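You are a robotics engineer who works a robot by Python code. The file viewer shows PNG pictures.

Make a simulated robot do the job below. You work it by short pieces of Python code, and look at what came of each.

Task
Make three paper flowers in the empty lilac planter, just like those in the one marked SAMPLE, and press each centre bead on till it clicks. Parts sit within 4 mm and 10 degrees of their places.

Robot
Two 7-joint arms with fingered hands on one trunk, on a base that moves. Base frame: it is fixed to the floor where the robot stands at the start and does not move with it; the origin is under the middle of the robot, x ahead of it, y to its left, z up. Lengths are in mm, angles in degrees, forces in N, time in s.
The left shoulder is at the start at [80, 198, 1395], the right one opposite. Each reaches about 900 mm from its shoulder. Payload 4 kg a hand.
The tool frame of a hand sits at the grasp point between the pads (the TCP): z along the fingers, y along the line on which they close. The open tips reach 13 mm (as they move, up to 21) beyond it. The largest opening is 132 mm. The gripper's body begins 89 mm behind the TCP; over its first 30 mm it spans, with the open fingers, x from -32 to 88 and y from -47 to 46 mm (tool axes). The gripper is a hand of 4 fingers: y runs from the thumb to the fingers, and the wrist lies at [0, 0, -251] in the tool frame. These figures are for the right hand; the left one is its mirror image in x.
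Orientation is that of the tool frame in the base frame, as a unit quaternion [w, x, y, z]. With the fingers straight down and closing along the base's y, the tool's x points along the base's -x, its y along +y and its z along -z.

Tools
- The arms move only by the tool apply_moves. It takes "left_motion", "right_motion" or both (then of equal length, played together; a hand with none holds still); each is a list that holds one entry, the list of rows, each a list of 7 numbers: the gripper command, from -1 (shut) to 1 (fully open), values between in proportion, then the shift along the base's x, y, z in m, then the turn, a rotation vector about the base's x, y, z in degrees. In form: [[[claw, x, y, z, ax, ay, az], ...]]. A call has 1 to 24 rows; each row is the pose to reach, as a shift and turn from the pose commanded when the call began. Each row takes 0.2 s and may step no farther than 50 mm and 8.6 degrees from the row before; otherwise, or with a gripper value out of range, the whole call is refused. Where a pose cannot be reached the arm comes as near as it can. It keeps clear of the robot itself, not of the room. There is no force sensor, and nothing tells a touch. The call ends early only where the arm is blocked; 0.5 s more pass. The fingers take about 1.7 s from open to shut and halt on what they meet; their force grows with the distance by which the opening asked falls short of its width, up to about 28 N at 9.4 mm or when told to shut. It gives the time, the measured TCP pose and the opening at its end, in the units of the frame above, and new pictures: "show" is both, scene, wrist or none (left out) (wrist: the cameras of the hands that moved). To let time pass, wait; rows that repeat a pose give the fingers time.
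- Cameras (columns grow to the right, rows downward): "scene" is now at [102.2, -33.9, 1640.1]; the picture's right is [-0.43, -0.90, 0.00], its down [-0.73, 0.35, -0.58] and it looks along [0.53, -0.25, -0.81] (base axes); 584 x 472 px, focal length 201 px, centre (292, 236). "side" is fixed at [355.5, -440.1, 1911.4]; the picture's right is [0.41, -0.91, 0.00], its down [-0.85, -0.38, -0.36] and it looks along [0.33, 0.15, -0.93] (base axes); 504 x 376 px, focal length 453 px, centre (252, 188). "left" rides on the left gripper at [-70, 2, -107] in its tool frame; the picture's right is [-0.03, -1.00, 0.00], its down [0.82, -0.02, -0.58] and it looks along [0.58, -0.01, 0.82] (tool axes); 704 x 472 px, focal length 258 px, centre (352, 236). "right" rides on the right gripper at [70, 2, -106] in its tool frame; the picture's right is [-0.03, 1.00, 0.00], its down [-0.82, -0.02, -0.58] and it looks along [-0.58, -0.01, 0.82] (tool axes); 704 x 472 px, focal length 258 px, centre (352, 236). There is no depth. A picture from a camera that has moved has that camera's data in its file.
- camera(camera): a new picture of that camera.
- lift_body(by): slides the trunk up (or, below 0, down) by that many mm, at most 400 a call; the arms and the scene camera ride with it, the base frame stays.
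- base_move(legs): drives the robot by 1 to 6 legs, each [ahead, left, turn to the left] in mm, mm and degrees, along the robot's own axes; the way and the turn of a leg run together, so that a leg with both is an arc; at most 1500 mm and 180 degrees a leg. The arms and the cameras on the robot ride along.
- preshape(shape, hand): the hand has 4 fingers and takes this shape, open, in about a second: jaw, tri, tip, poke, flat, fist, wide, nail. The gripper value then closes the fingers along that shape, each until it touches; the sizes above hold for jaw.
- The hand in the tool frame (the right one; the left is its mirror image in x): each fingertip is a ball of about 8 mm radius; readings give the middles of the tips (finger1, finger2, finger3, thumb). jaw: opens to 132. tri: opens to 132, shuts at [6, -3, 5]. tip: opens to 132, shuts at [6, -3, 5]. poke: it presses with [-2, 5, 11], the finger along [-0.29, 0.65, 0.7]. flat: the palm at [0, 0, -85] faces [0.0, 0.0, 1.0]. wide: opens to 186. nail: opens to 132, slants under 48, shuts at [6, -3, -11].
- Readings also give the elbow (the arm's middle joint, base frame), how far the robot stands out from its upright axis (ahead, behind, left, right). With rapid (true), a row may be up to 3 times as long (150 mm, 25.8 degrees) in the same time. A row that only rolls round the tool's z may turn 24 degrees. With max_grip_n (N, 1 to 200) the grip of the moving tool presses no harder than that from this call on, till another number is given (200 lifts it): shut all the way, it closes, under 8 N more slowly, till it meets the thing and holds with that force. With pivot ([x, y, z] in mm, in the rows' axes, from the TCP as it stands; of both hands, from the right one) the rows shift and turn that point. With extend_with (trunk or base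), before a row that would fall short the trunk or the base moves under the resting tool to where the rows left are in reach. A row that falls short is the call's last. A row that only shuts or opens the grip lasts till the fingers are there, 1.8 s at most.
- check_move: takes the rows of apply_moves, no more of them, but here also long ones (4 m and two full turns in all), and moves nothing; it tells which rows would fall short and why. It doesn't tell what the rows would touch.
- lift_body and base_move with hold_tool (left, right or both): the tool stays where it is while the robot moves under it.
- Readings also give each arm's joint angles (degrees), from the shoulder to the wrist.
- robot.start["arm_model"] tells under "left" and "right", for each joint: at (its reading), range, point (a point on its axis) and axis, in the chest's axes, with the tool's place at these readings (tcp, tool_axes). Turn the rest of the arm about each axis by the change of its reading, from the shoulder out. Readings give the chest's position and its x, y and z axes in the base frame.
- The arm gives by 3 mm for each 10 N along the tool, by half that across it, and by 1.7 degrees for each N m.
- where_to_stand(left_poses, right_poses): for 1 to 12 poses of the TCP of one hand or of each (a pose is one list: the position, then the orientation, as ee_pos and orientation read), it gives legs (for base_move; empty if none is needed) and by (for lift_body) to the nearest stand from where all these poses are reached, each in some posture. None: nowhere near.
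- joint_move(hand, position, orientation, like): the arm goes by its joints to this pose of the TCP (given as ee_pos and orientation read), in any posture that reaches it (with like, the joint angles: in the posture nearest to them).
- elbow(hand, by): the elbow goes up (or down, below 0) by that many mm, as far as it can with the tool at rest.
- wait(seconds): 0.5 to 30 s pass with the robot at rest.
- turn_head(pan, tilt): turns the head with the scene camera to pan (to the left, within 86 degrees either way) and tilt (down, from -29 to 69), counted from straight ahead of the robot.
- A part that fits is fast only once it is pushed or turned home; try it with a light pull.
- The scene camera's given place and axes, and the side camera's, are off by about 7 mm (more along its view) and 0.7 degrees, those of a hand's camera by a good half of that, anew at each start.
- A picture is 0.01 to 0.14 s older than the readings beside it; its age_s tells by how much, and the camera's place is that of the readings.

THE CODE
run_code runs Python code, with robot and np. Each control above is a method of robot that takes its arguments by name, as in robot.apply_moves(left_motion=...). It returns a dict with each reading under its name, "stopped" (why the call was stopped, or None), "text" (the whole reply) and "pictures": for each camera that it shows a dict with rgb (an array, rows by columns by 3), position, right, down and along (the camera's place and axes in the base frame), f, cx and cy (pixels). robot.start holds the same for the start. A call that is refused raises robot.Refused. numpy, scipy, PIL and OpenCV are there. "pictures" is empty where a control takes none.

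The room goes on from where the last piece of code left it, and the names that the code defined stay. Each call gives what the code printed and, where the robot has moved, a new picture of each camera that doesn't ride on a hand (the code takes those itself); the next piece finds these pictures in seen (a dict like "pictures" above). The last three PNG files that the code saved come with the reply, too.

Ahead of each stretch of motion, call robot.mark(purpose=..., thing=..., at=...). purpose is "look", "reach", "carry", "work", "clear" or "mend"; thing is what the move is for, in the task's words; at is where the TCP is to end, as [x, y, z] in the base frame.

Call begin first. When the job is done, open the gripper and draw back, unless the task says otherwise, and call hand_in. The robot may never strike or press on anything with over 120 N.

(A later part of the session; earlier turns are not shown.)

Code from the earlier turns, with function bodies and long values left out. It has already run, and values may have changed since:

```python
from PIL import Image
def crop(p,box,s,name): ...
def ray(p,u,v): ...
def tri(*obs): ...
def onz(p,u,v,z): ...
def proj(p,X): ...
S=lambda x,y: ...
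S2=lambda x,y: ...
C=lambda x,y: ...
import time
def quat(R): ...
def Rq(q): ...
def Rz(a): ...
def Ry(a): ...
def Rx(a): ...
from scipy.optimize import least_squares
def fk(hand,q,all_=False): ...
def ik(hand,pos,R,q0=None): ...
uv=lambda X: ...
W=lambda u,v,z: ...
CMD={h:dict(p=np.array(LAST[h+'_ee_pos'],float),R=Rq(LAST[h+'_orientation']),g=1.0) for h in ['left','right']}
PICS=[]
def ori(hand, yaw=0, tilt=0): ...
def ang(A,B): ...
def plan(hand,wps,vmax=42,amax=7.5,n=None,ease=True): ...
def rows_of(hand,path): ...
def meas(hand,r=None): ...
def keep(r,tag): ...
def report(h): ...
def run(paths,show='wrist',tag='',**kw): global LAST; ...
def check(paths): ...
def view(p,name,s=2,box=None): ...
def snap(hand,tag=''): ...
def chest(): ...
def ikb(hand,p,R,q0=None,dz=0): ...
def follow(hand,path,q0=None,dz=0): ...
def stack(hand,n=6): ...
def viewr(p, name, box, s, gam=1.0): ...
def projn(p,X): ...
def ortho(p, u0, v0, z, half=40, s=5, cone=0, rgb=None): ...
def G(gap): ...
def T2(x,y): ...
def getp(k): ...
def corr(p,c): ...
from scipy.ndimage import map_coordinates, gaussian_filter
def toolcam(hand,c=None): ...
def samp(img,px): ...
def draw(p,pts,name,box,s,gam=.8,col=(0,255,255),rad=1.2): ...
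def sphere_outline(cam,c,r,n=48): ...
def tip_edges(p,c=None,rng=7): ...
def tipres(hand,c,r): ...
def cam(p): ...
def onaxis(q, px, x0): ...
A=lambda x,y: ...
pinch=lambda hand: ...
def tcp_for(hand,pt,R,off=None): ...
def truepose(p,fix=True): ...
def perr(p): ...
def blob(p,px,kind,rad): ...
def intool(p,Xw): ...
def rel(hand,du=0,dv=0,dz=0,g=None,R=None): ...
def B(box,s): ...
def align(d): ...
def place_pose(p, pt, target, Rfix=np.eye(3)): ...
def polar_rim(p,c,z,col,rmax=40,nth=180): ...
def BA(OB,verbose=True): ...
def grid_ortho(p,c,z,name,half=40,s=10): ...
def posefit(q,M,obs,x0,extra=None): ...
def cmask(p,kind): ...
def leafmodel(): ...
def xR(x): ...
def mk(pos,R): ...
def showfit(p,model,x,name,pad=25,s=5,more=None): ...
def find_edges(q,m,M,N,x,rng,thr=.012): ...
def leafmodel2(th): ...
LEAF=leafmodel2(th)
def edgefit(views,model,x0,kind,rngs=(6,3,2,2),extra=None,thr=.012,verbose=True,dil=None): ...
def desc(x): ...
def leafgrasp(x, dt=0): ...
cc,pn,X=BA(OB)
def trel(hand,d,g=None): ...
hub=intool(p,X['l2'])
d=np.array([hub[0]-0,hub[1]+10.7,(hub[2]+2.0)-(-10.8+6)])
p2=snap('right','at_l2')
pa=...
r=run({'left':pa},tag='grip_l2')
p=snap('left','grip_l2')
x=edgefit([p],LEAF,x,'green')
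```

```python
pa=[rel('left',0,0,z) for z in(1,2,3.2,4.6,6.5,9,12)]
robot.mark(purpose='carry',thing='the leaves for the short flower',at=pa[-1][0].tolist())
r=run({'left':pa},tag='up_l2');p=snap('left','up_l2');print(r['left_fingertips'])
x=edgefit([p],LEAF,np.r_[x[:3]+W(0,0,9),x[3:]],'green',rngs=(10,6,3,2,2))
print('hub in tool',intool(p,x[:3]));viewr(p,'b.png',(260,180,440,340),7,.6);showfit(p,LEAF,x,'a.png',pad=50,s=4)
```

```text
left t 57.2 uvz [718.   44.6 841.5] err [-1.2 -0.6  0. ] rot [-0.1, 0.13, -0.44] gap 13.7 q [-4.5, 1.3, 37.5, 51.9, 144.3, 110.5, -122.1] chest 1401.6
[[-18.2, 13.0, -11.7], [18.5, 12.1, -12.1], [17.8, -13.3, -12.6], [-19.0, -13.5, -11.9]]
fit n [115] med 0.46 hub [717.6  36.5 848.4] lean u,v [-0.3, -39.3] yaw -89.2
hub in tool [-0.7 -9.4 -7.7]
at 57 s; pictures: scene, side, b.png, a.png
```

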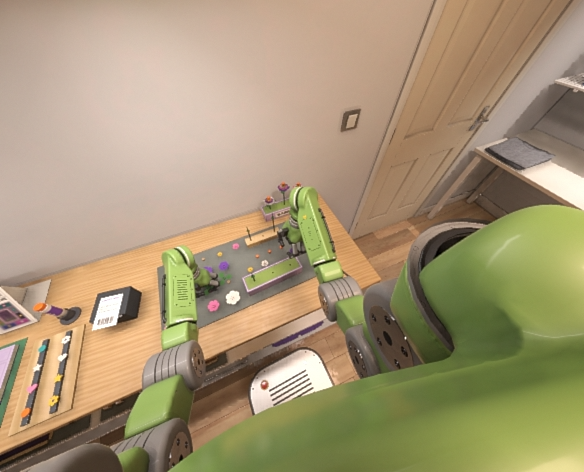

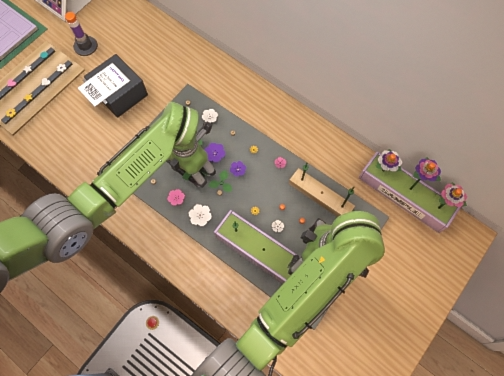

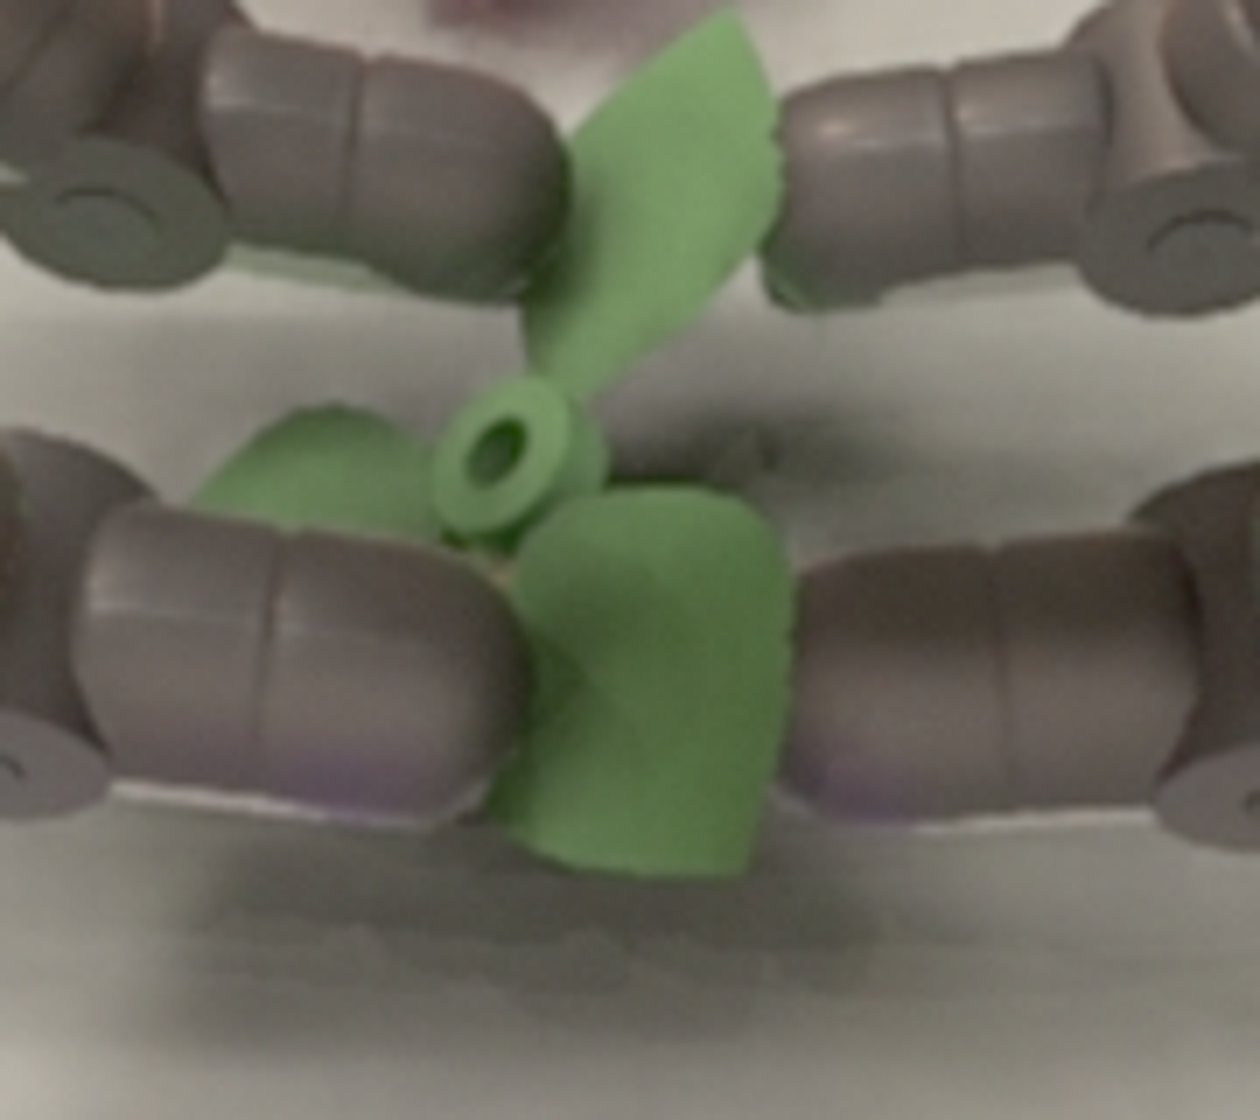

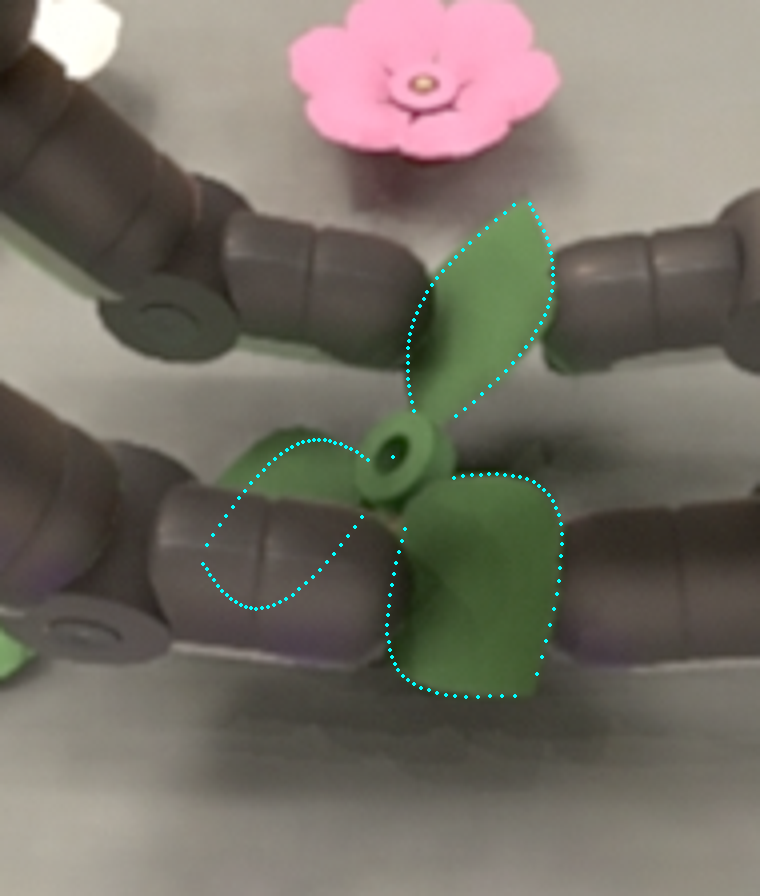

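```python
p2=snap('right','up_l2');p=snap('left','up_l2');viewr(p2,'b.png',(355,125,420,180),16,.6)
for tl in(25,32,39):
    x0=mk(W(717.6,36.5,847),Rz(-13)@Rx(tl)@Rz(-90));xx=edgefit([p],LEAF,x0,'green',rngs=(10,6,3,2,2),thr=.025);print('  hub in tool',intool(p,xx[:3]),[uv(xR(xx)@Rz(t)@np.array([35.8,0,-1.3])+xx[:3]) for t in(0,120,240)])
showfit(p,LEAF,xx,'a.png',pad=30,s=6)
pg=[q for q in PICS if q['tag']=='grip_l2'][-1];tc=toolcam('left')
draw(pg,np.vstack([sphere_outline(tc,t,8) for t in pg['tips']]),'c.png',(260,180,440,340),7,.6)
```

```text
fit n [93] med 0.26 hub [716.9  35.6 847.8] lean u,v [0.2, -34.1] yaw -89.5
  hub in tool [  0.  -10.4  -7.1] [array([717.1,   6.7, 826.6]), array([747.7,  51.4, 856.8]), array([685.7,  50.9, 856.7])]
fit n [93] med 0.25 hub [716.9  35.6 847.9] lean u,v [0.1, -34.1] yaw -89.4
  hub in tool [ -0.  -10.4  -7.2] [array([717.2,   6.7, 826.7]), array([747.8,  51.4, 856.9]), array([685.8,  50.9, 856.7])]
fit n [93] med 0.24 hub [716.9  35.6 847.8] lean u,v [0.1, -34.1] yaw -89.5
  hub in tool [  0.  -10.4  -7.1] [array([717.2,   6.7, 826.7]), array([747.7,  51.4, 856.8]), array([685.7,  50.9, 856.7])]
at 57 s; pictures: b.png, a.png, c.png
```

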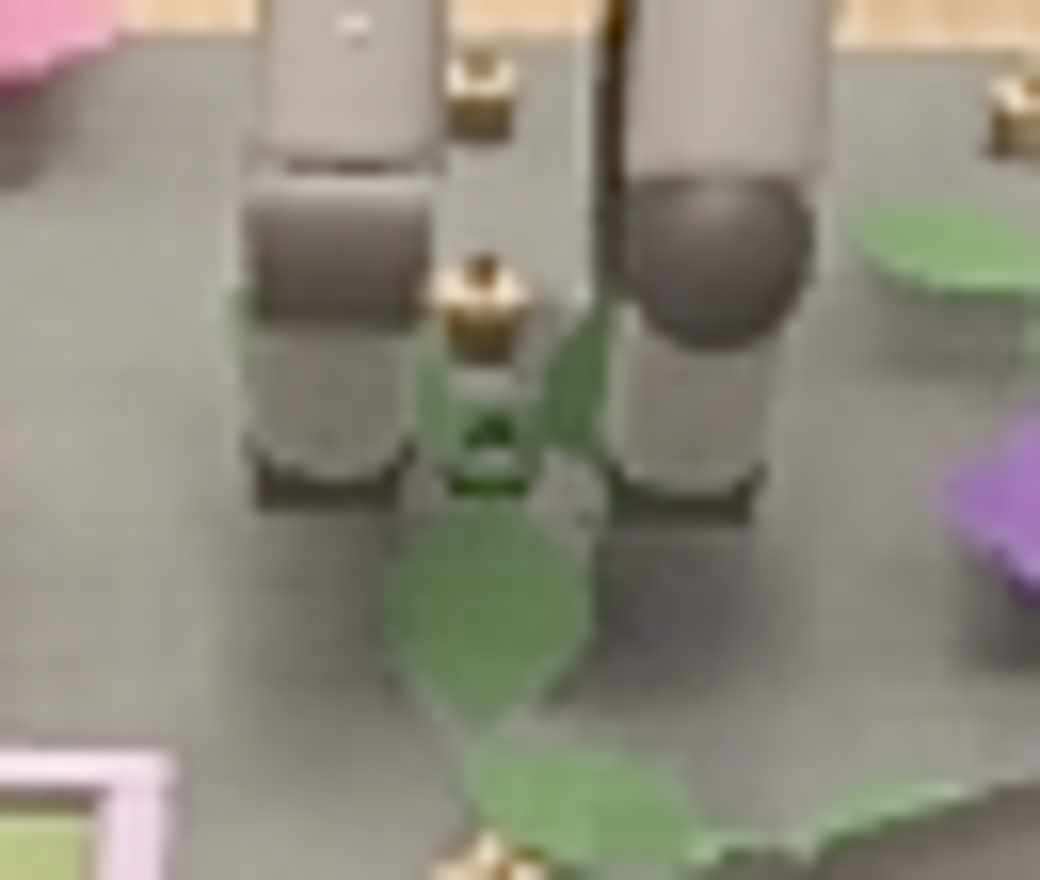

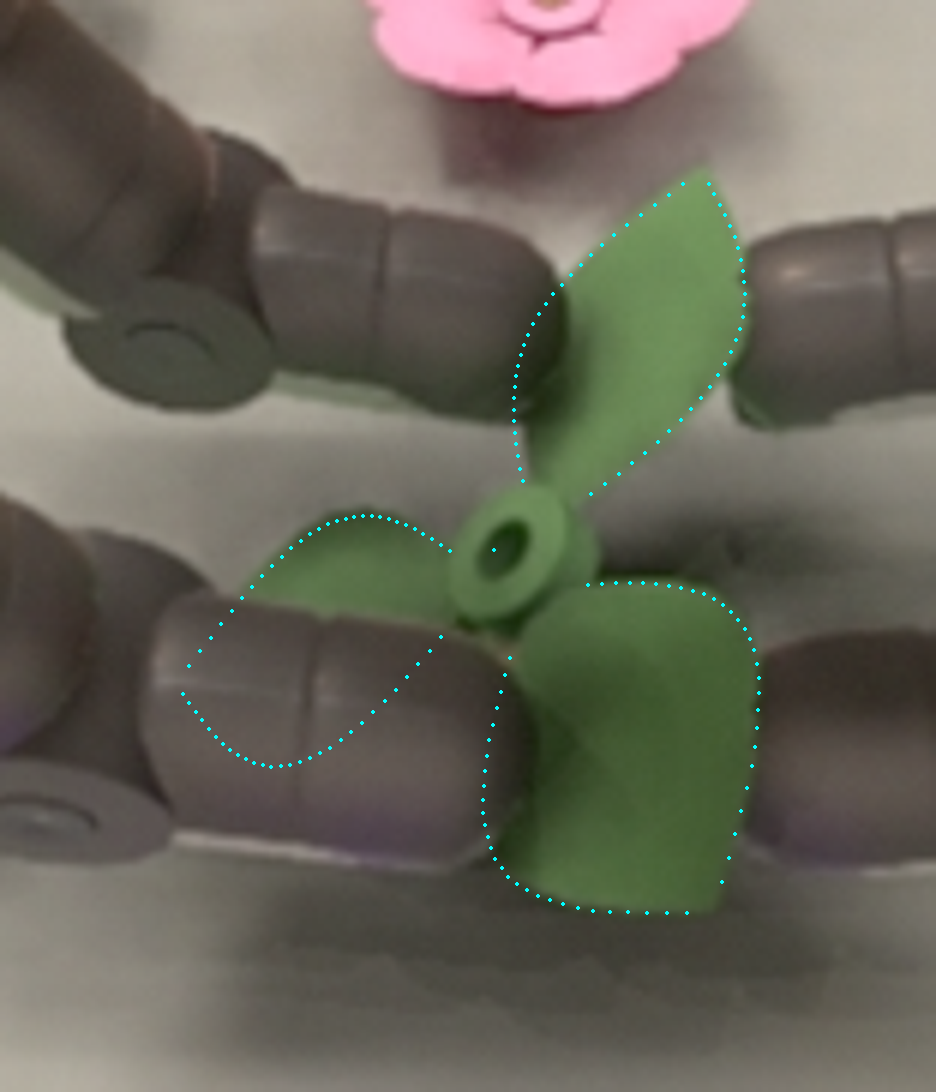

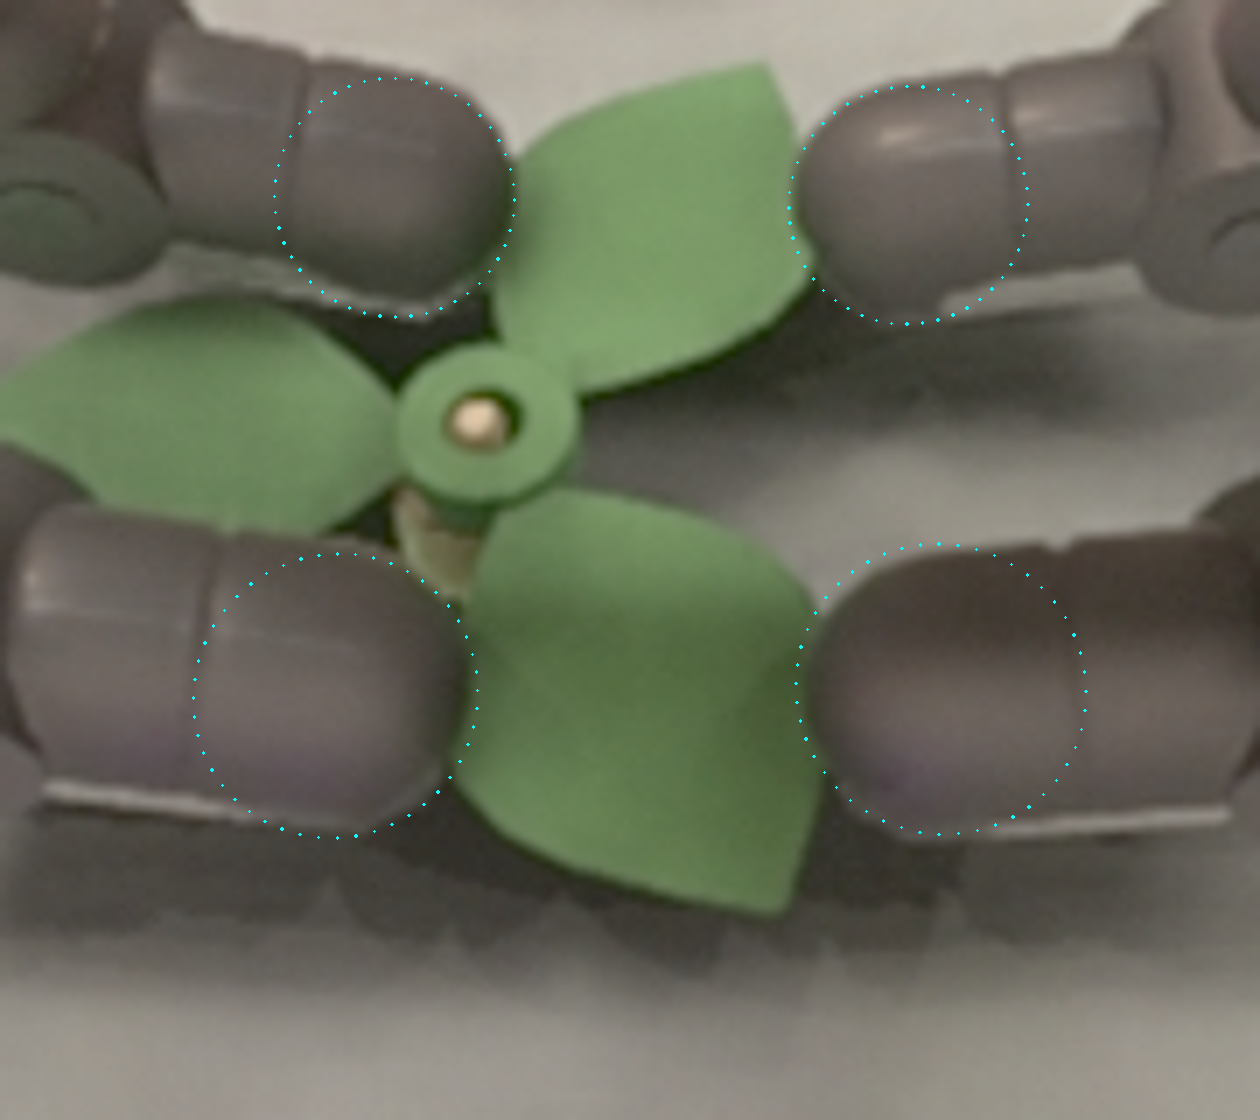

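```python
XL2=xx.copy()
NZ=-11.2
Ry3=ori('right',65,0)
u0,v0,_=uv(X['y3']);pre=tcp_for('right',W(u0,v0,856),Ry3,np.array([18,0,NZ]))-W(1,-.5,1)
pa=plan('right',[(W(770,-372,915),ori('right',78,5),G(32)),(pre,Ry3,G(32))],vmax=36)
print(follow('right',pa))
robot.mark(purpose='reach',thing='the first yellow ring',at=pre.tolist())
r=run({'right':pa},tag='pre_y3',max_grip_n=200);p=PICS[-1];perr(p);print(r['right_fingertips'])
view(p,'a.png',2)
c_=onz(cam(p),*proj(cam(p),X['y3']),832.5)
im1=grid_ortho(p,X['y3'],834,None,15,24);im2=grid_ortho(PICS[22],X['y1'],833,None,15,24);Image.fromarray(np.hstack([im1,im2])).save('b.png')
Image.fromarray(ortho(cam(4),1004.3,-344.7,940.5,15,24)).save('c.png')
```

```text
(array([  7.2,  32.6,   8.3,  44.3, 148. , 102.8, -13.8]), np.float64(0.0001138012110716938))
right t 59.1 uvz [ 805.4 -381.   845.7] err [ 1.4 -0.7  1.9] rot [0.1, 0.05, -0.05] gap 31.1 q [7.3, 32.9, 7.4, 45.4, 147.8, 103.4, -14.0] chest 1402.4
pic 51 right cam-derived err [ 2.  -1.5  1.7] rot [0.08, 0.13, -0.05] reading err [ 1.4 -0.7  1.9]
[[18.0, 23.8, -11.5], [-17.9, 24.6, -11.3], [-17.8, -23.8, -10.6], [18.4, -24.6, -11.3]]
at 59 s; pictures: scene, side, a.png, b.png, c.png
```

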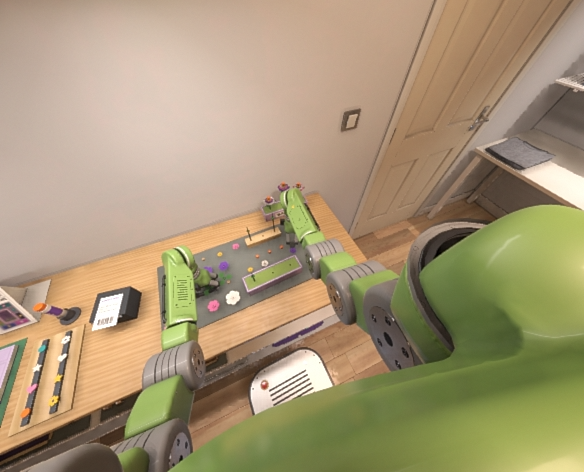

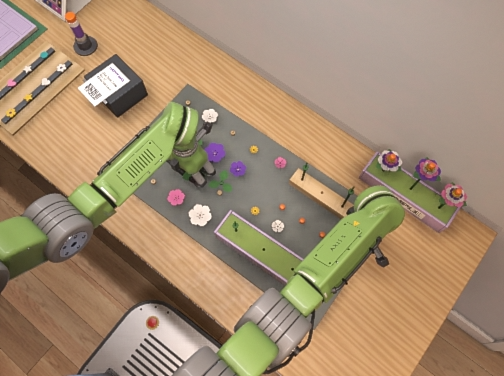

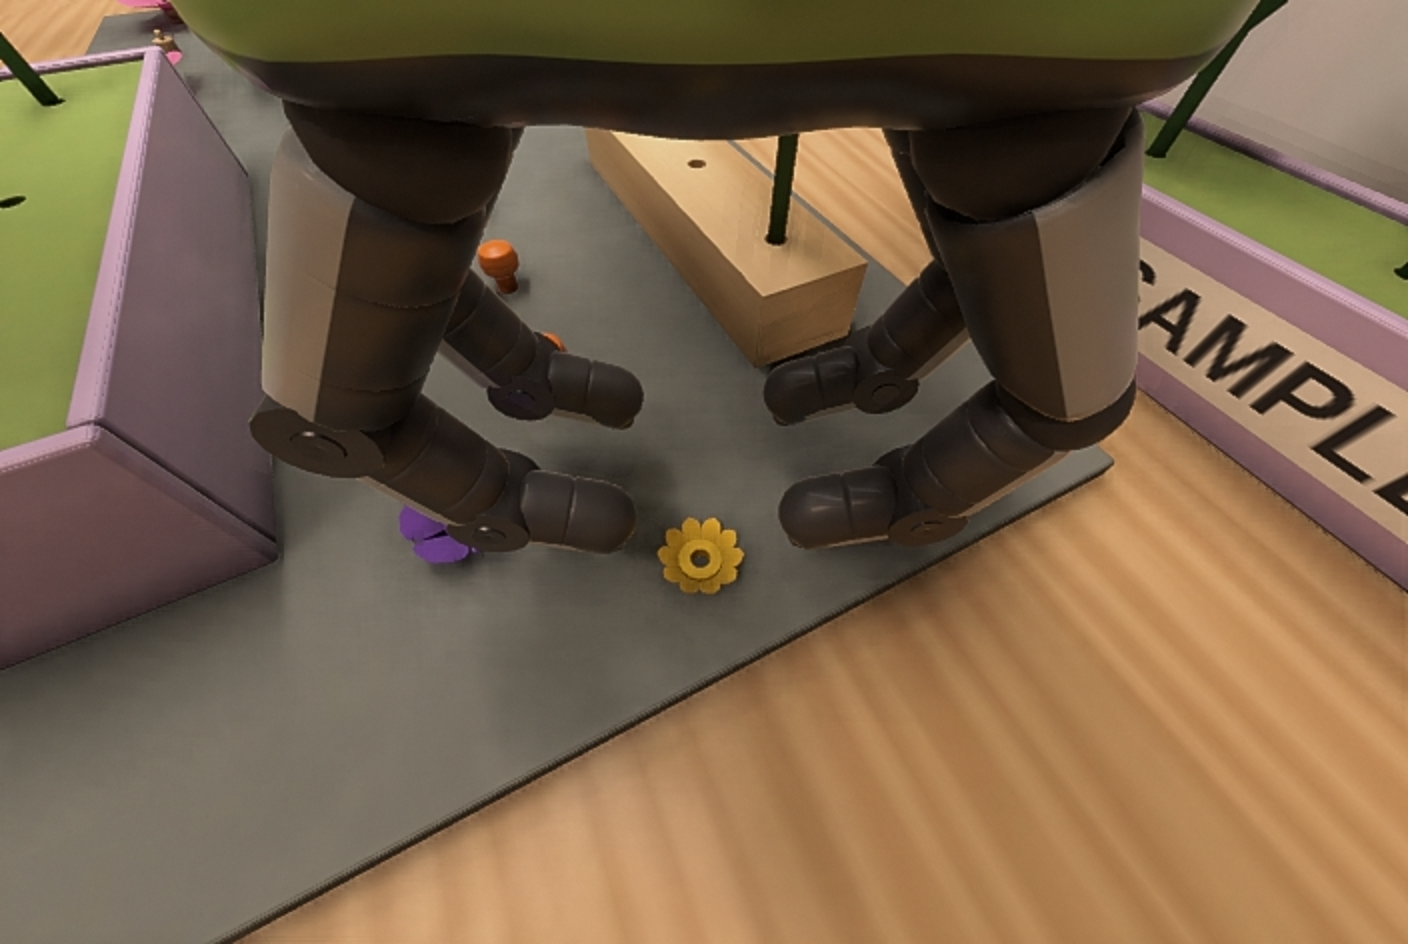

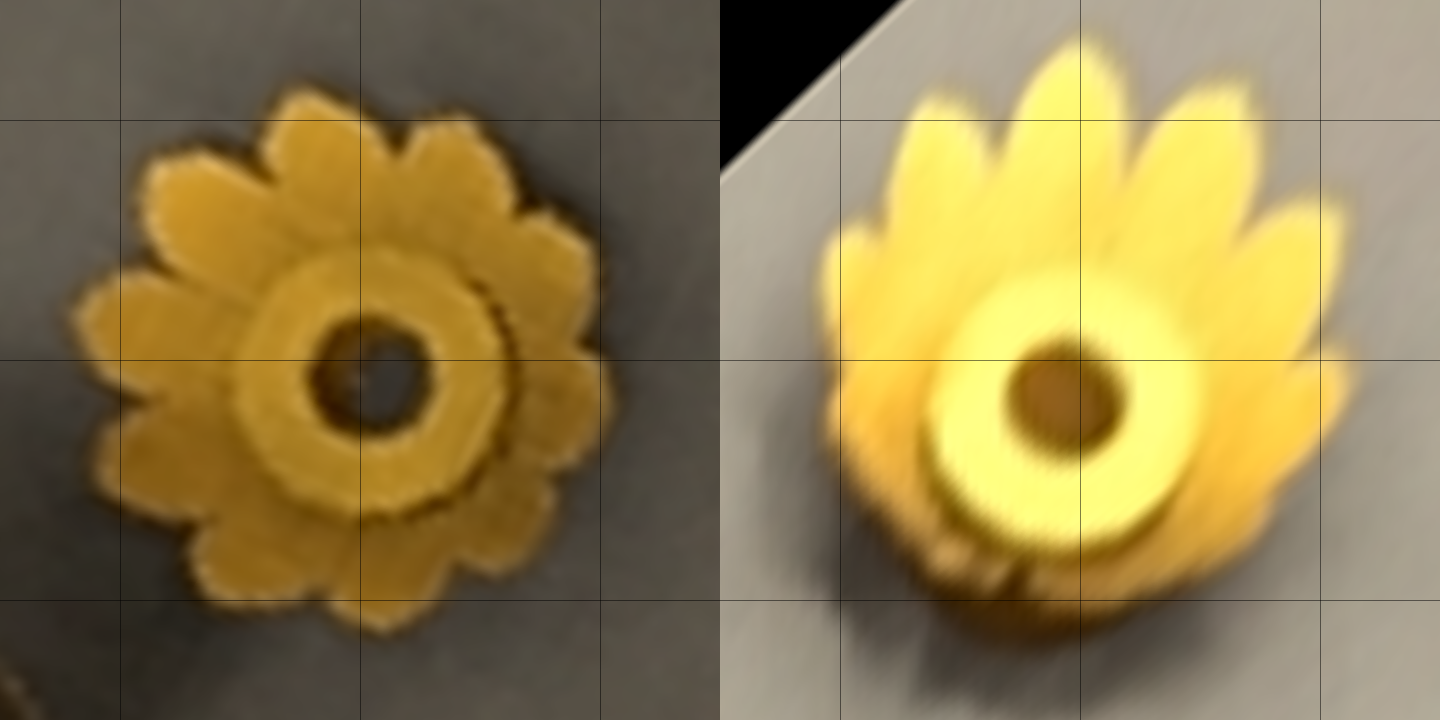

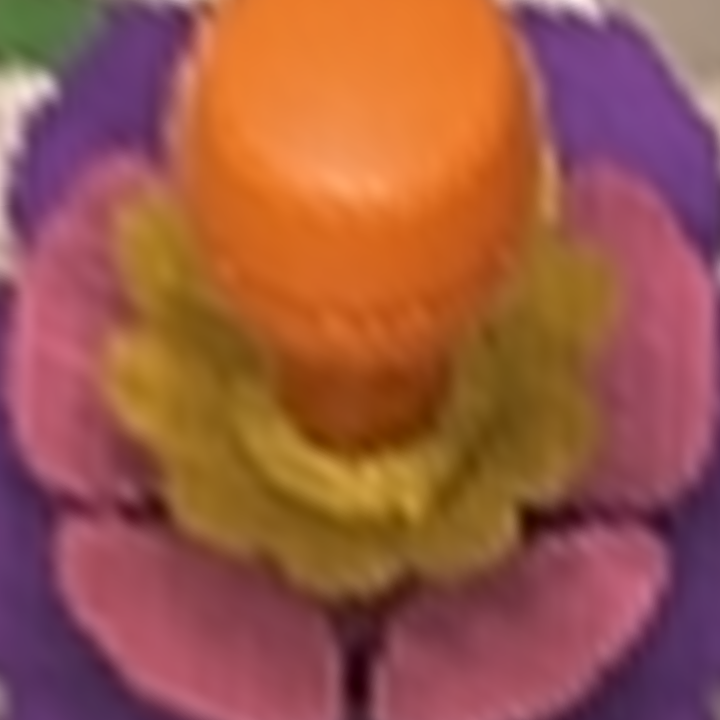

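```python
def circle(r,z=0,n=36,sg=1):
    t=np.linspace(0,2*np.pi,n,endpoint=False);d=np.c_[np.cos(t),np.sin(t),0*t];return d*r+[0,0,z],d*sg
def join(*ms): return np.vstack([m[0] for m in ms]),np.vstack([m[1] for m in ms])
def hubfit(p,px0,z,R=np.eye(3),radii=(2.6,6.0),verbose=True):
    # centre of the hub's top face on the plane z, from its two circles
    q=cam(p);M,N=join(*[circle(r_) for r_ in radii]);x=mk(onz(q,*px0,z),R);img=gaussian_filter(p['rgb'].astype(float),(.4,.4,0))/255
    for rng in(3,2,1.5):
        ok,e_,n=find_edges(q,img,M,N,x,rng,.002);k=np.arange(len(M))//36
        def f(v): return (((projn(q,M@R.T+np.r_[v[:2],z])-e_)*n).sum(1)+v[2:][k])[ok]
        s=least_squares(f,np.r_[x[:2],np.zeros(len(radii))],loss='cauchy',f_scale=.3);x[:2]=s.x[:2]
    if verbose: print('hubfit',uv(x[:3]),'edge offs px',np.round(s.x[2:],2).tolist(),'med',round(float(np.median(np.abs(s.fun))),2),'n',int(ok.sum()))
    return x[:3]
hy=hubfit(p,T2(701,559),832.2)
Ry3=ori('right',47,0)
tp,R=truepose(p)
pos=CMD['right']['p']+(tcp_for('right',np.r_[hy[:2],839.3],Ry3,np.array([18,0,NZ]))-tp)
pa=plan('right',[(pos+W(0,0,7),Ry3,G(30)),(pos,Ry3,G(28))],n=4)
robot.mark(purpose='reach',thing='the first yellow ring',at=pos.tolist())
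r=run({'right':pa},tag='at_y3');p=PICS[-1];perr(p);print(r['right_fingertips'])
h2_=hubfit(p,proj(cam(p),hy),832.2);print('hub in tool',intool(p,h2_))
viewr(p,'a.png',(270,200,440,320),8,.6)
```

```text
hubfit [ 797.  -396.8  832.2] edge offs px [0.11, -0.65] med 0.13 n 72
right t 60.5 uvz [ 810.7 -381.4  827.2] err [3.4 0.7 0.8] rot [0.03, -0.11, 0.08] gap 27.2 q [7.4, 36.7, 3.0, 41.7, 150.4, 97.5, 6.3] chest 1402.4
pic 52 right cam-derived err [ 1.2 -1.5  1.4] rot [0.01, 0.01, 0.24] reading err [3.4 0.7 0.8]
[[18.0, 22.4, -10.5], [-17.6, 22.3, -11.0], [-17.8, -21.5, -11.1], [17.9, -22.1, -10.4]]
hubfit [ 796.7 -397.4  832.2] edge offs px [0.08, -0.63] med 0.13 n 72
hub in tool [18.1 -0.6 -4.4]
at 61 s; pictures: scene, side, a.png
```

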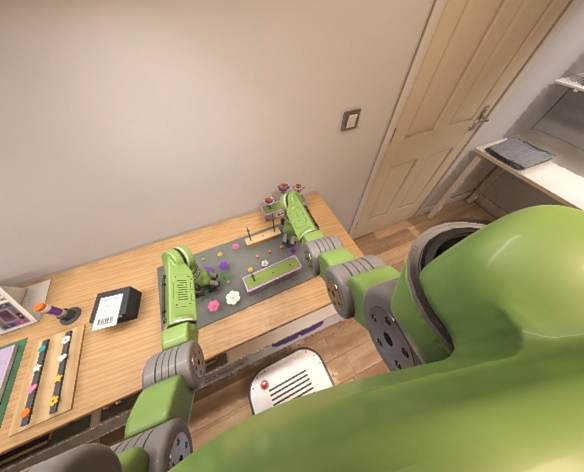

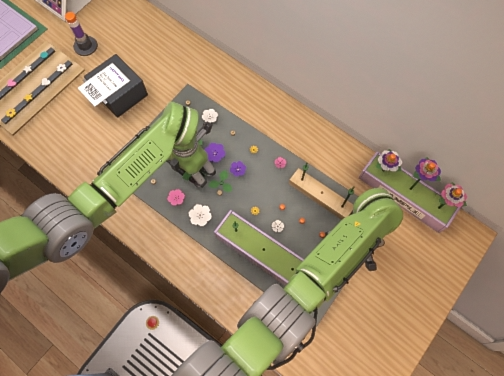

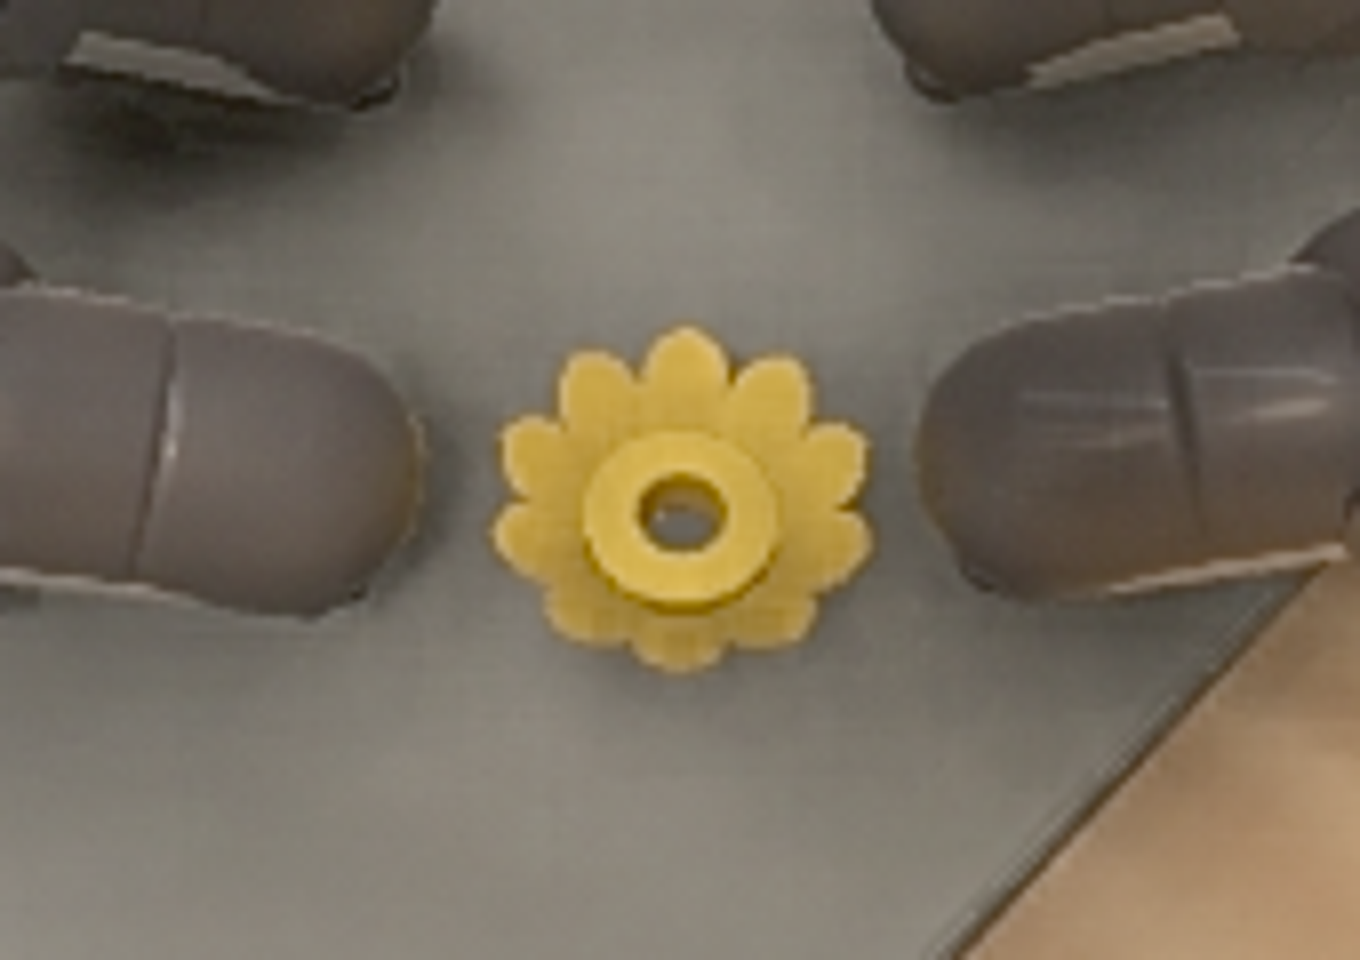

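```python
pa=[trel('right',(0,-.6,0),G(22)),trel('right',(0,-.6,0),G(11))]
robot.mark(purpose='reach',thing='the first yellow ring',at=pa[-1][0].tolist())
r=run({'right':pa},tag='grip_y3',max_grip_n=1.5);print(r['right_fingertips']);viewr(PICS[-1],'b.png',(270,200,440,320),8,.6)
time.sleep(1.0);p=snap('right','grip_y3')
viewr(p,'a.png',(270,200,440,320),8,.6)
```

```text
right t 62.2 uvz [ 807.5 -383.2  827.2] err [-0.3 -0.6  0.8] rot [0.14, -0.08, 0.3] gap 16.0 q [7.5, 36.8, 2.9, 41.6, 150.4, 97.4, 6.2] chest 1402.4
[[17.9, 14.8, -10.8], [-18.0, 13.8, -11.1], [-17.9, -13.6, -11.3], [17.5, -17.4, -11.6]]
at 62 s; pictures: scene, side, b.png, a.png
```

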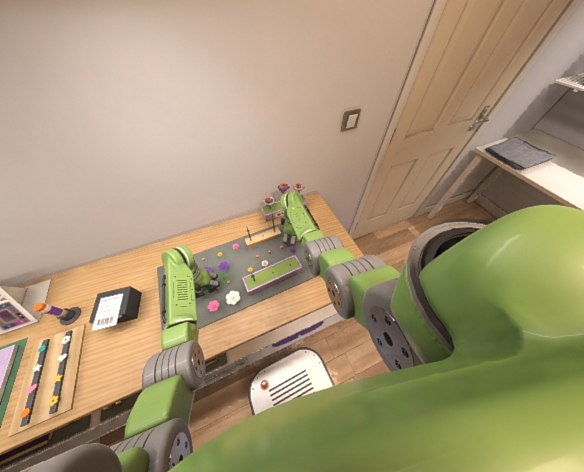

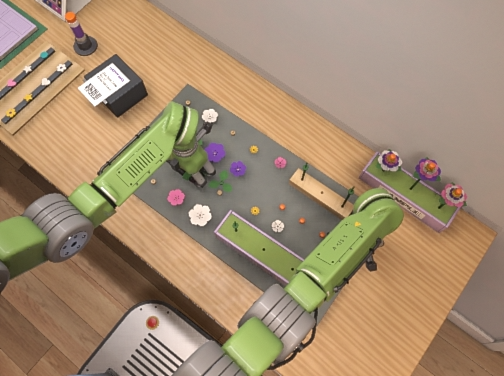

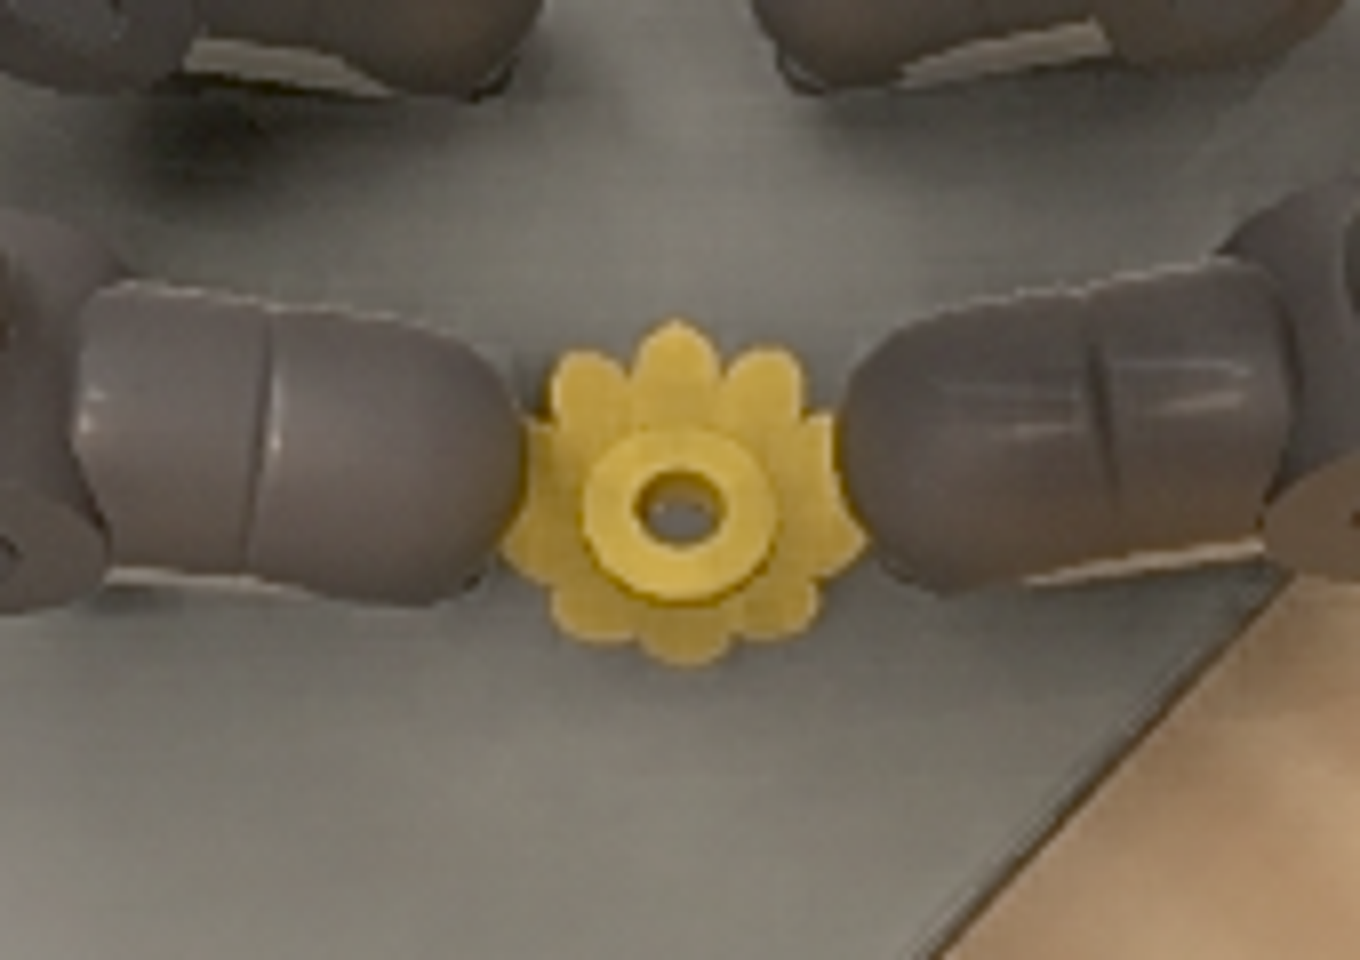

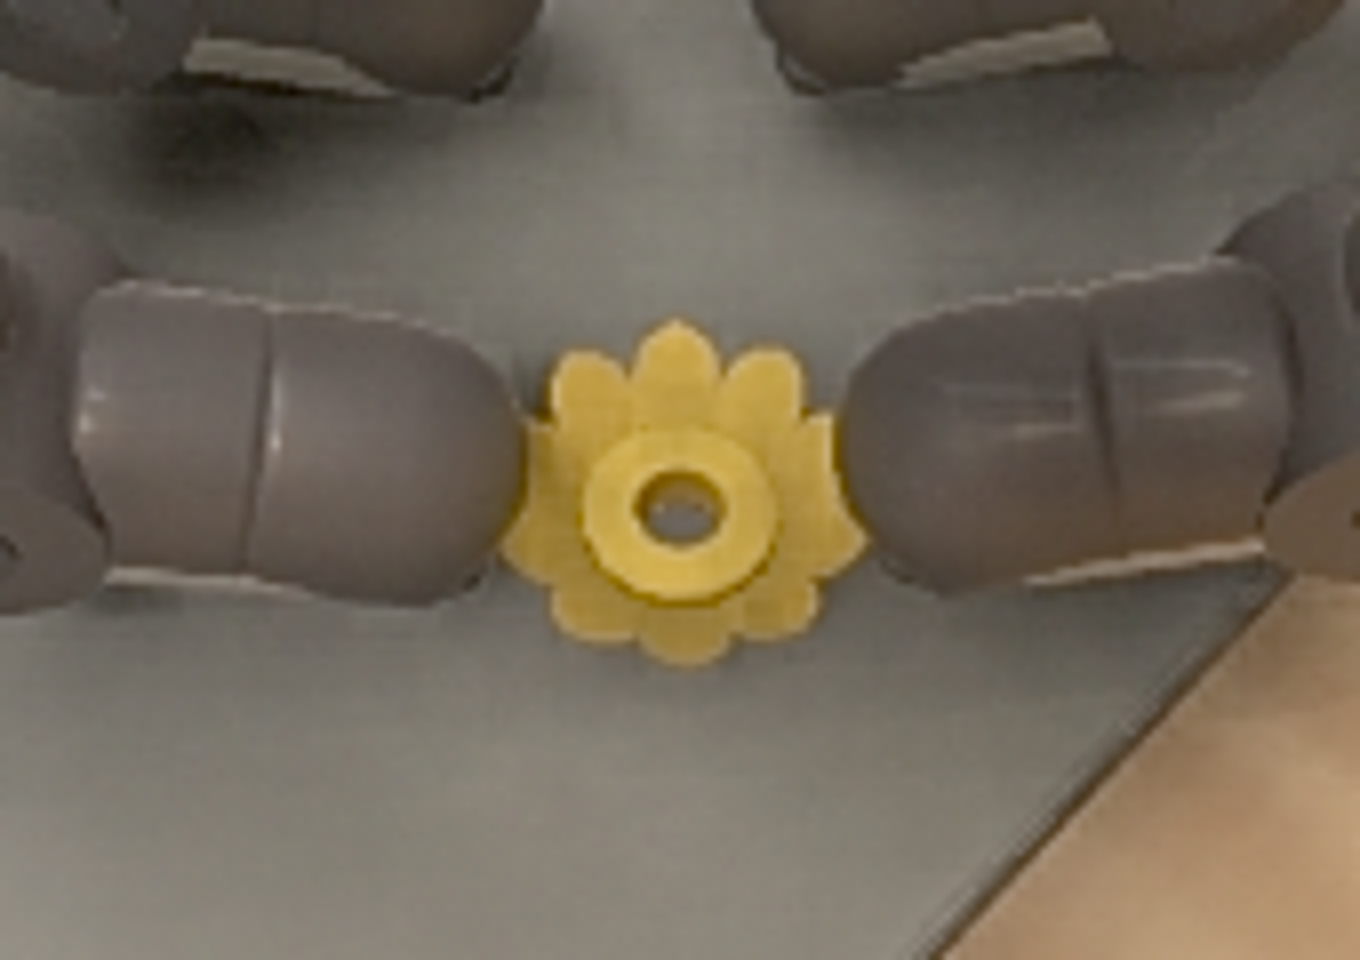

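```python
pa=[rel('right',0,0,z) for z in(2,4.5,7)]
robot.mark(purpose='carry',thing='the first yellow ring',at=pa[-1][0].tolist())
r=run({'right':pa},tag='up_y3');print(r['right_fingertips']);viewr(PICS[-1],'a.png',(270,200,440,320),8,.6)
```

```text
right t 63.3 uvz [ 809.9 -384.1  835. ] err [ 2.1 -1.5  1.6] rot [0.14, -0.08, 0.3] gap 12.9 q [7.5, 35.9, 4.2, 42.9, 149.5, 99.6, 5.2] chest 1402.4
[[18.5, 13.9, -11.1], [-17.5, 12.5, -10.4], [-18.7, -11.4, -12.1], [17.7, -15.9, -11.0]]
at 63 s; pictures: scene, side, a.png
```

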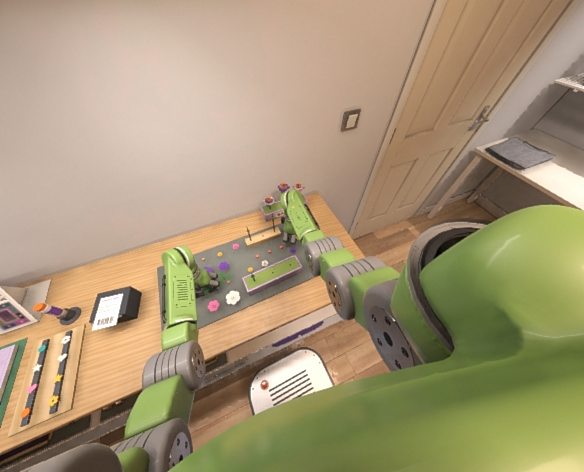

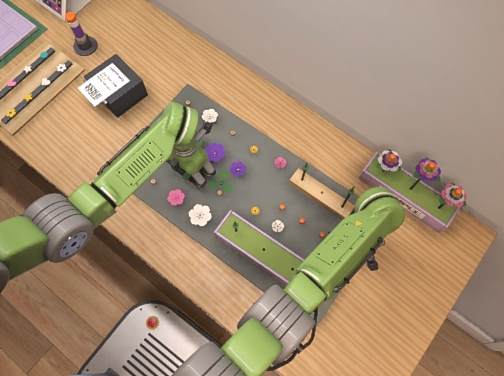

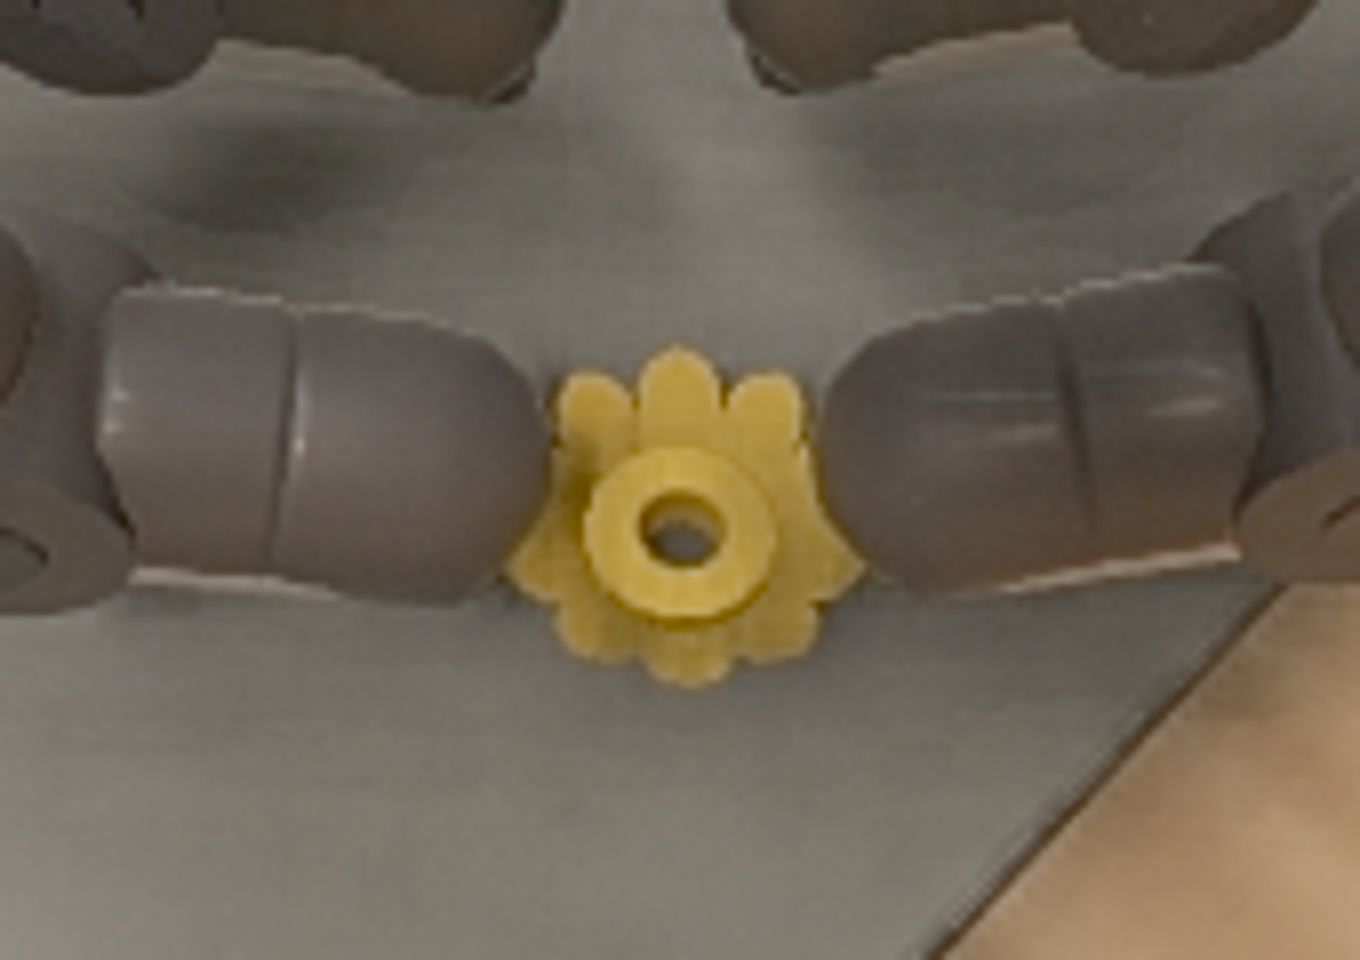

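```python
pa=[rel('left',0,dv,dz,G(g)) for dv,dz,g in[(-1.2,1.8,12.4),(-2.8,3.8,11.6),(-4.6,5.6,10.7),(-6.6,7.4,9.8),(-8.5,8.8,9)]]
robot.mark(purpose='mend',thing='the leaves for the short flower',at=pa[-1][0].tolist())
r=run({'left':pa},tag='tipup',max_grip_n=2);p=snap('left','tipup');print(r['left_fingertips'])
viewr(p,'b.png',(260,170,440,340),7,.6)
x0=mk(W(717,30,853),Rz(-13)@Rx(48)@Rz(-90));xx=edgefit([p],LEAF,x0,'green',rngs=(10,6,3,2,2),thr=.025);print('  hub in tool',intool(p,xx[:3]),[uv(xR(xx)@Rz(t)@np.array([35.8,0,-1.3])+xx[:3]) for t in(0,120,240)])
showfit(p,LEAF,xx,'a.png',pad=30,s=6)
```

```text
left t 64.8 uvz [717.9  36.8 851.1] err [-1.2  0.1  0.8] rot [-0.09, 0.24, -0.44] gap 9.1 q [-5.5, 0.8, 38.8, 52.5, 143.3, 112.5, -122.1] chest 1402.4
[[-18.2, 10.4, -12.2], [18.5, 10.0, -12.6], [18.1, -11.3, -12.9], [-19.0, -12.2, -11.8]]
fit n [103] med 0.43 hub [716.6  30.  855.3] lean u,v [-1.0, -45.9] yaw -93.3
  hub in tool [ 1.7 -7.2 -4.3] [array([715.3,   6. , 828.7]), array([748.3,  42.1, 866.8]), array([686.4,  44.6, 867.8])]
at 65 s; pictures: scene, side, b.png, a.png
```

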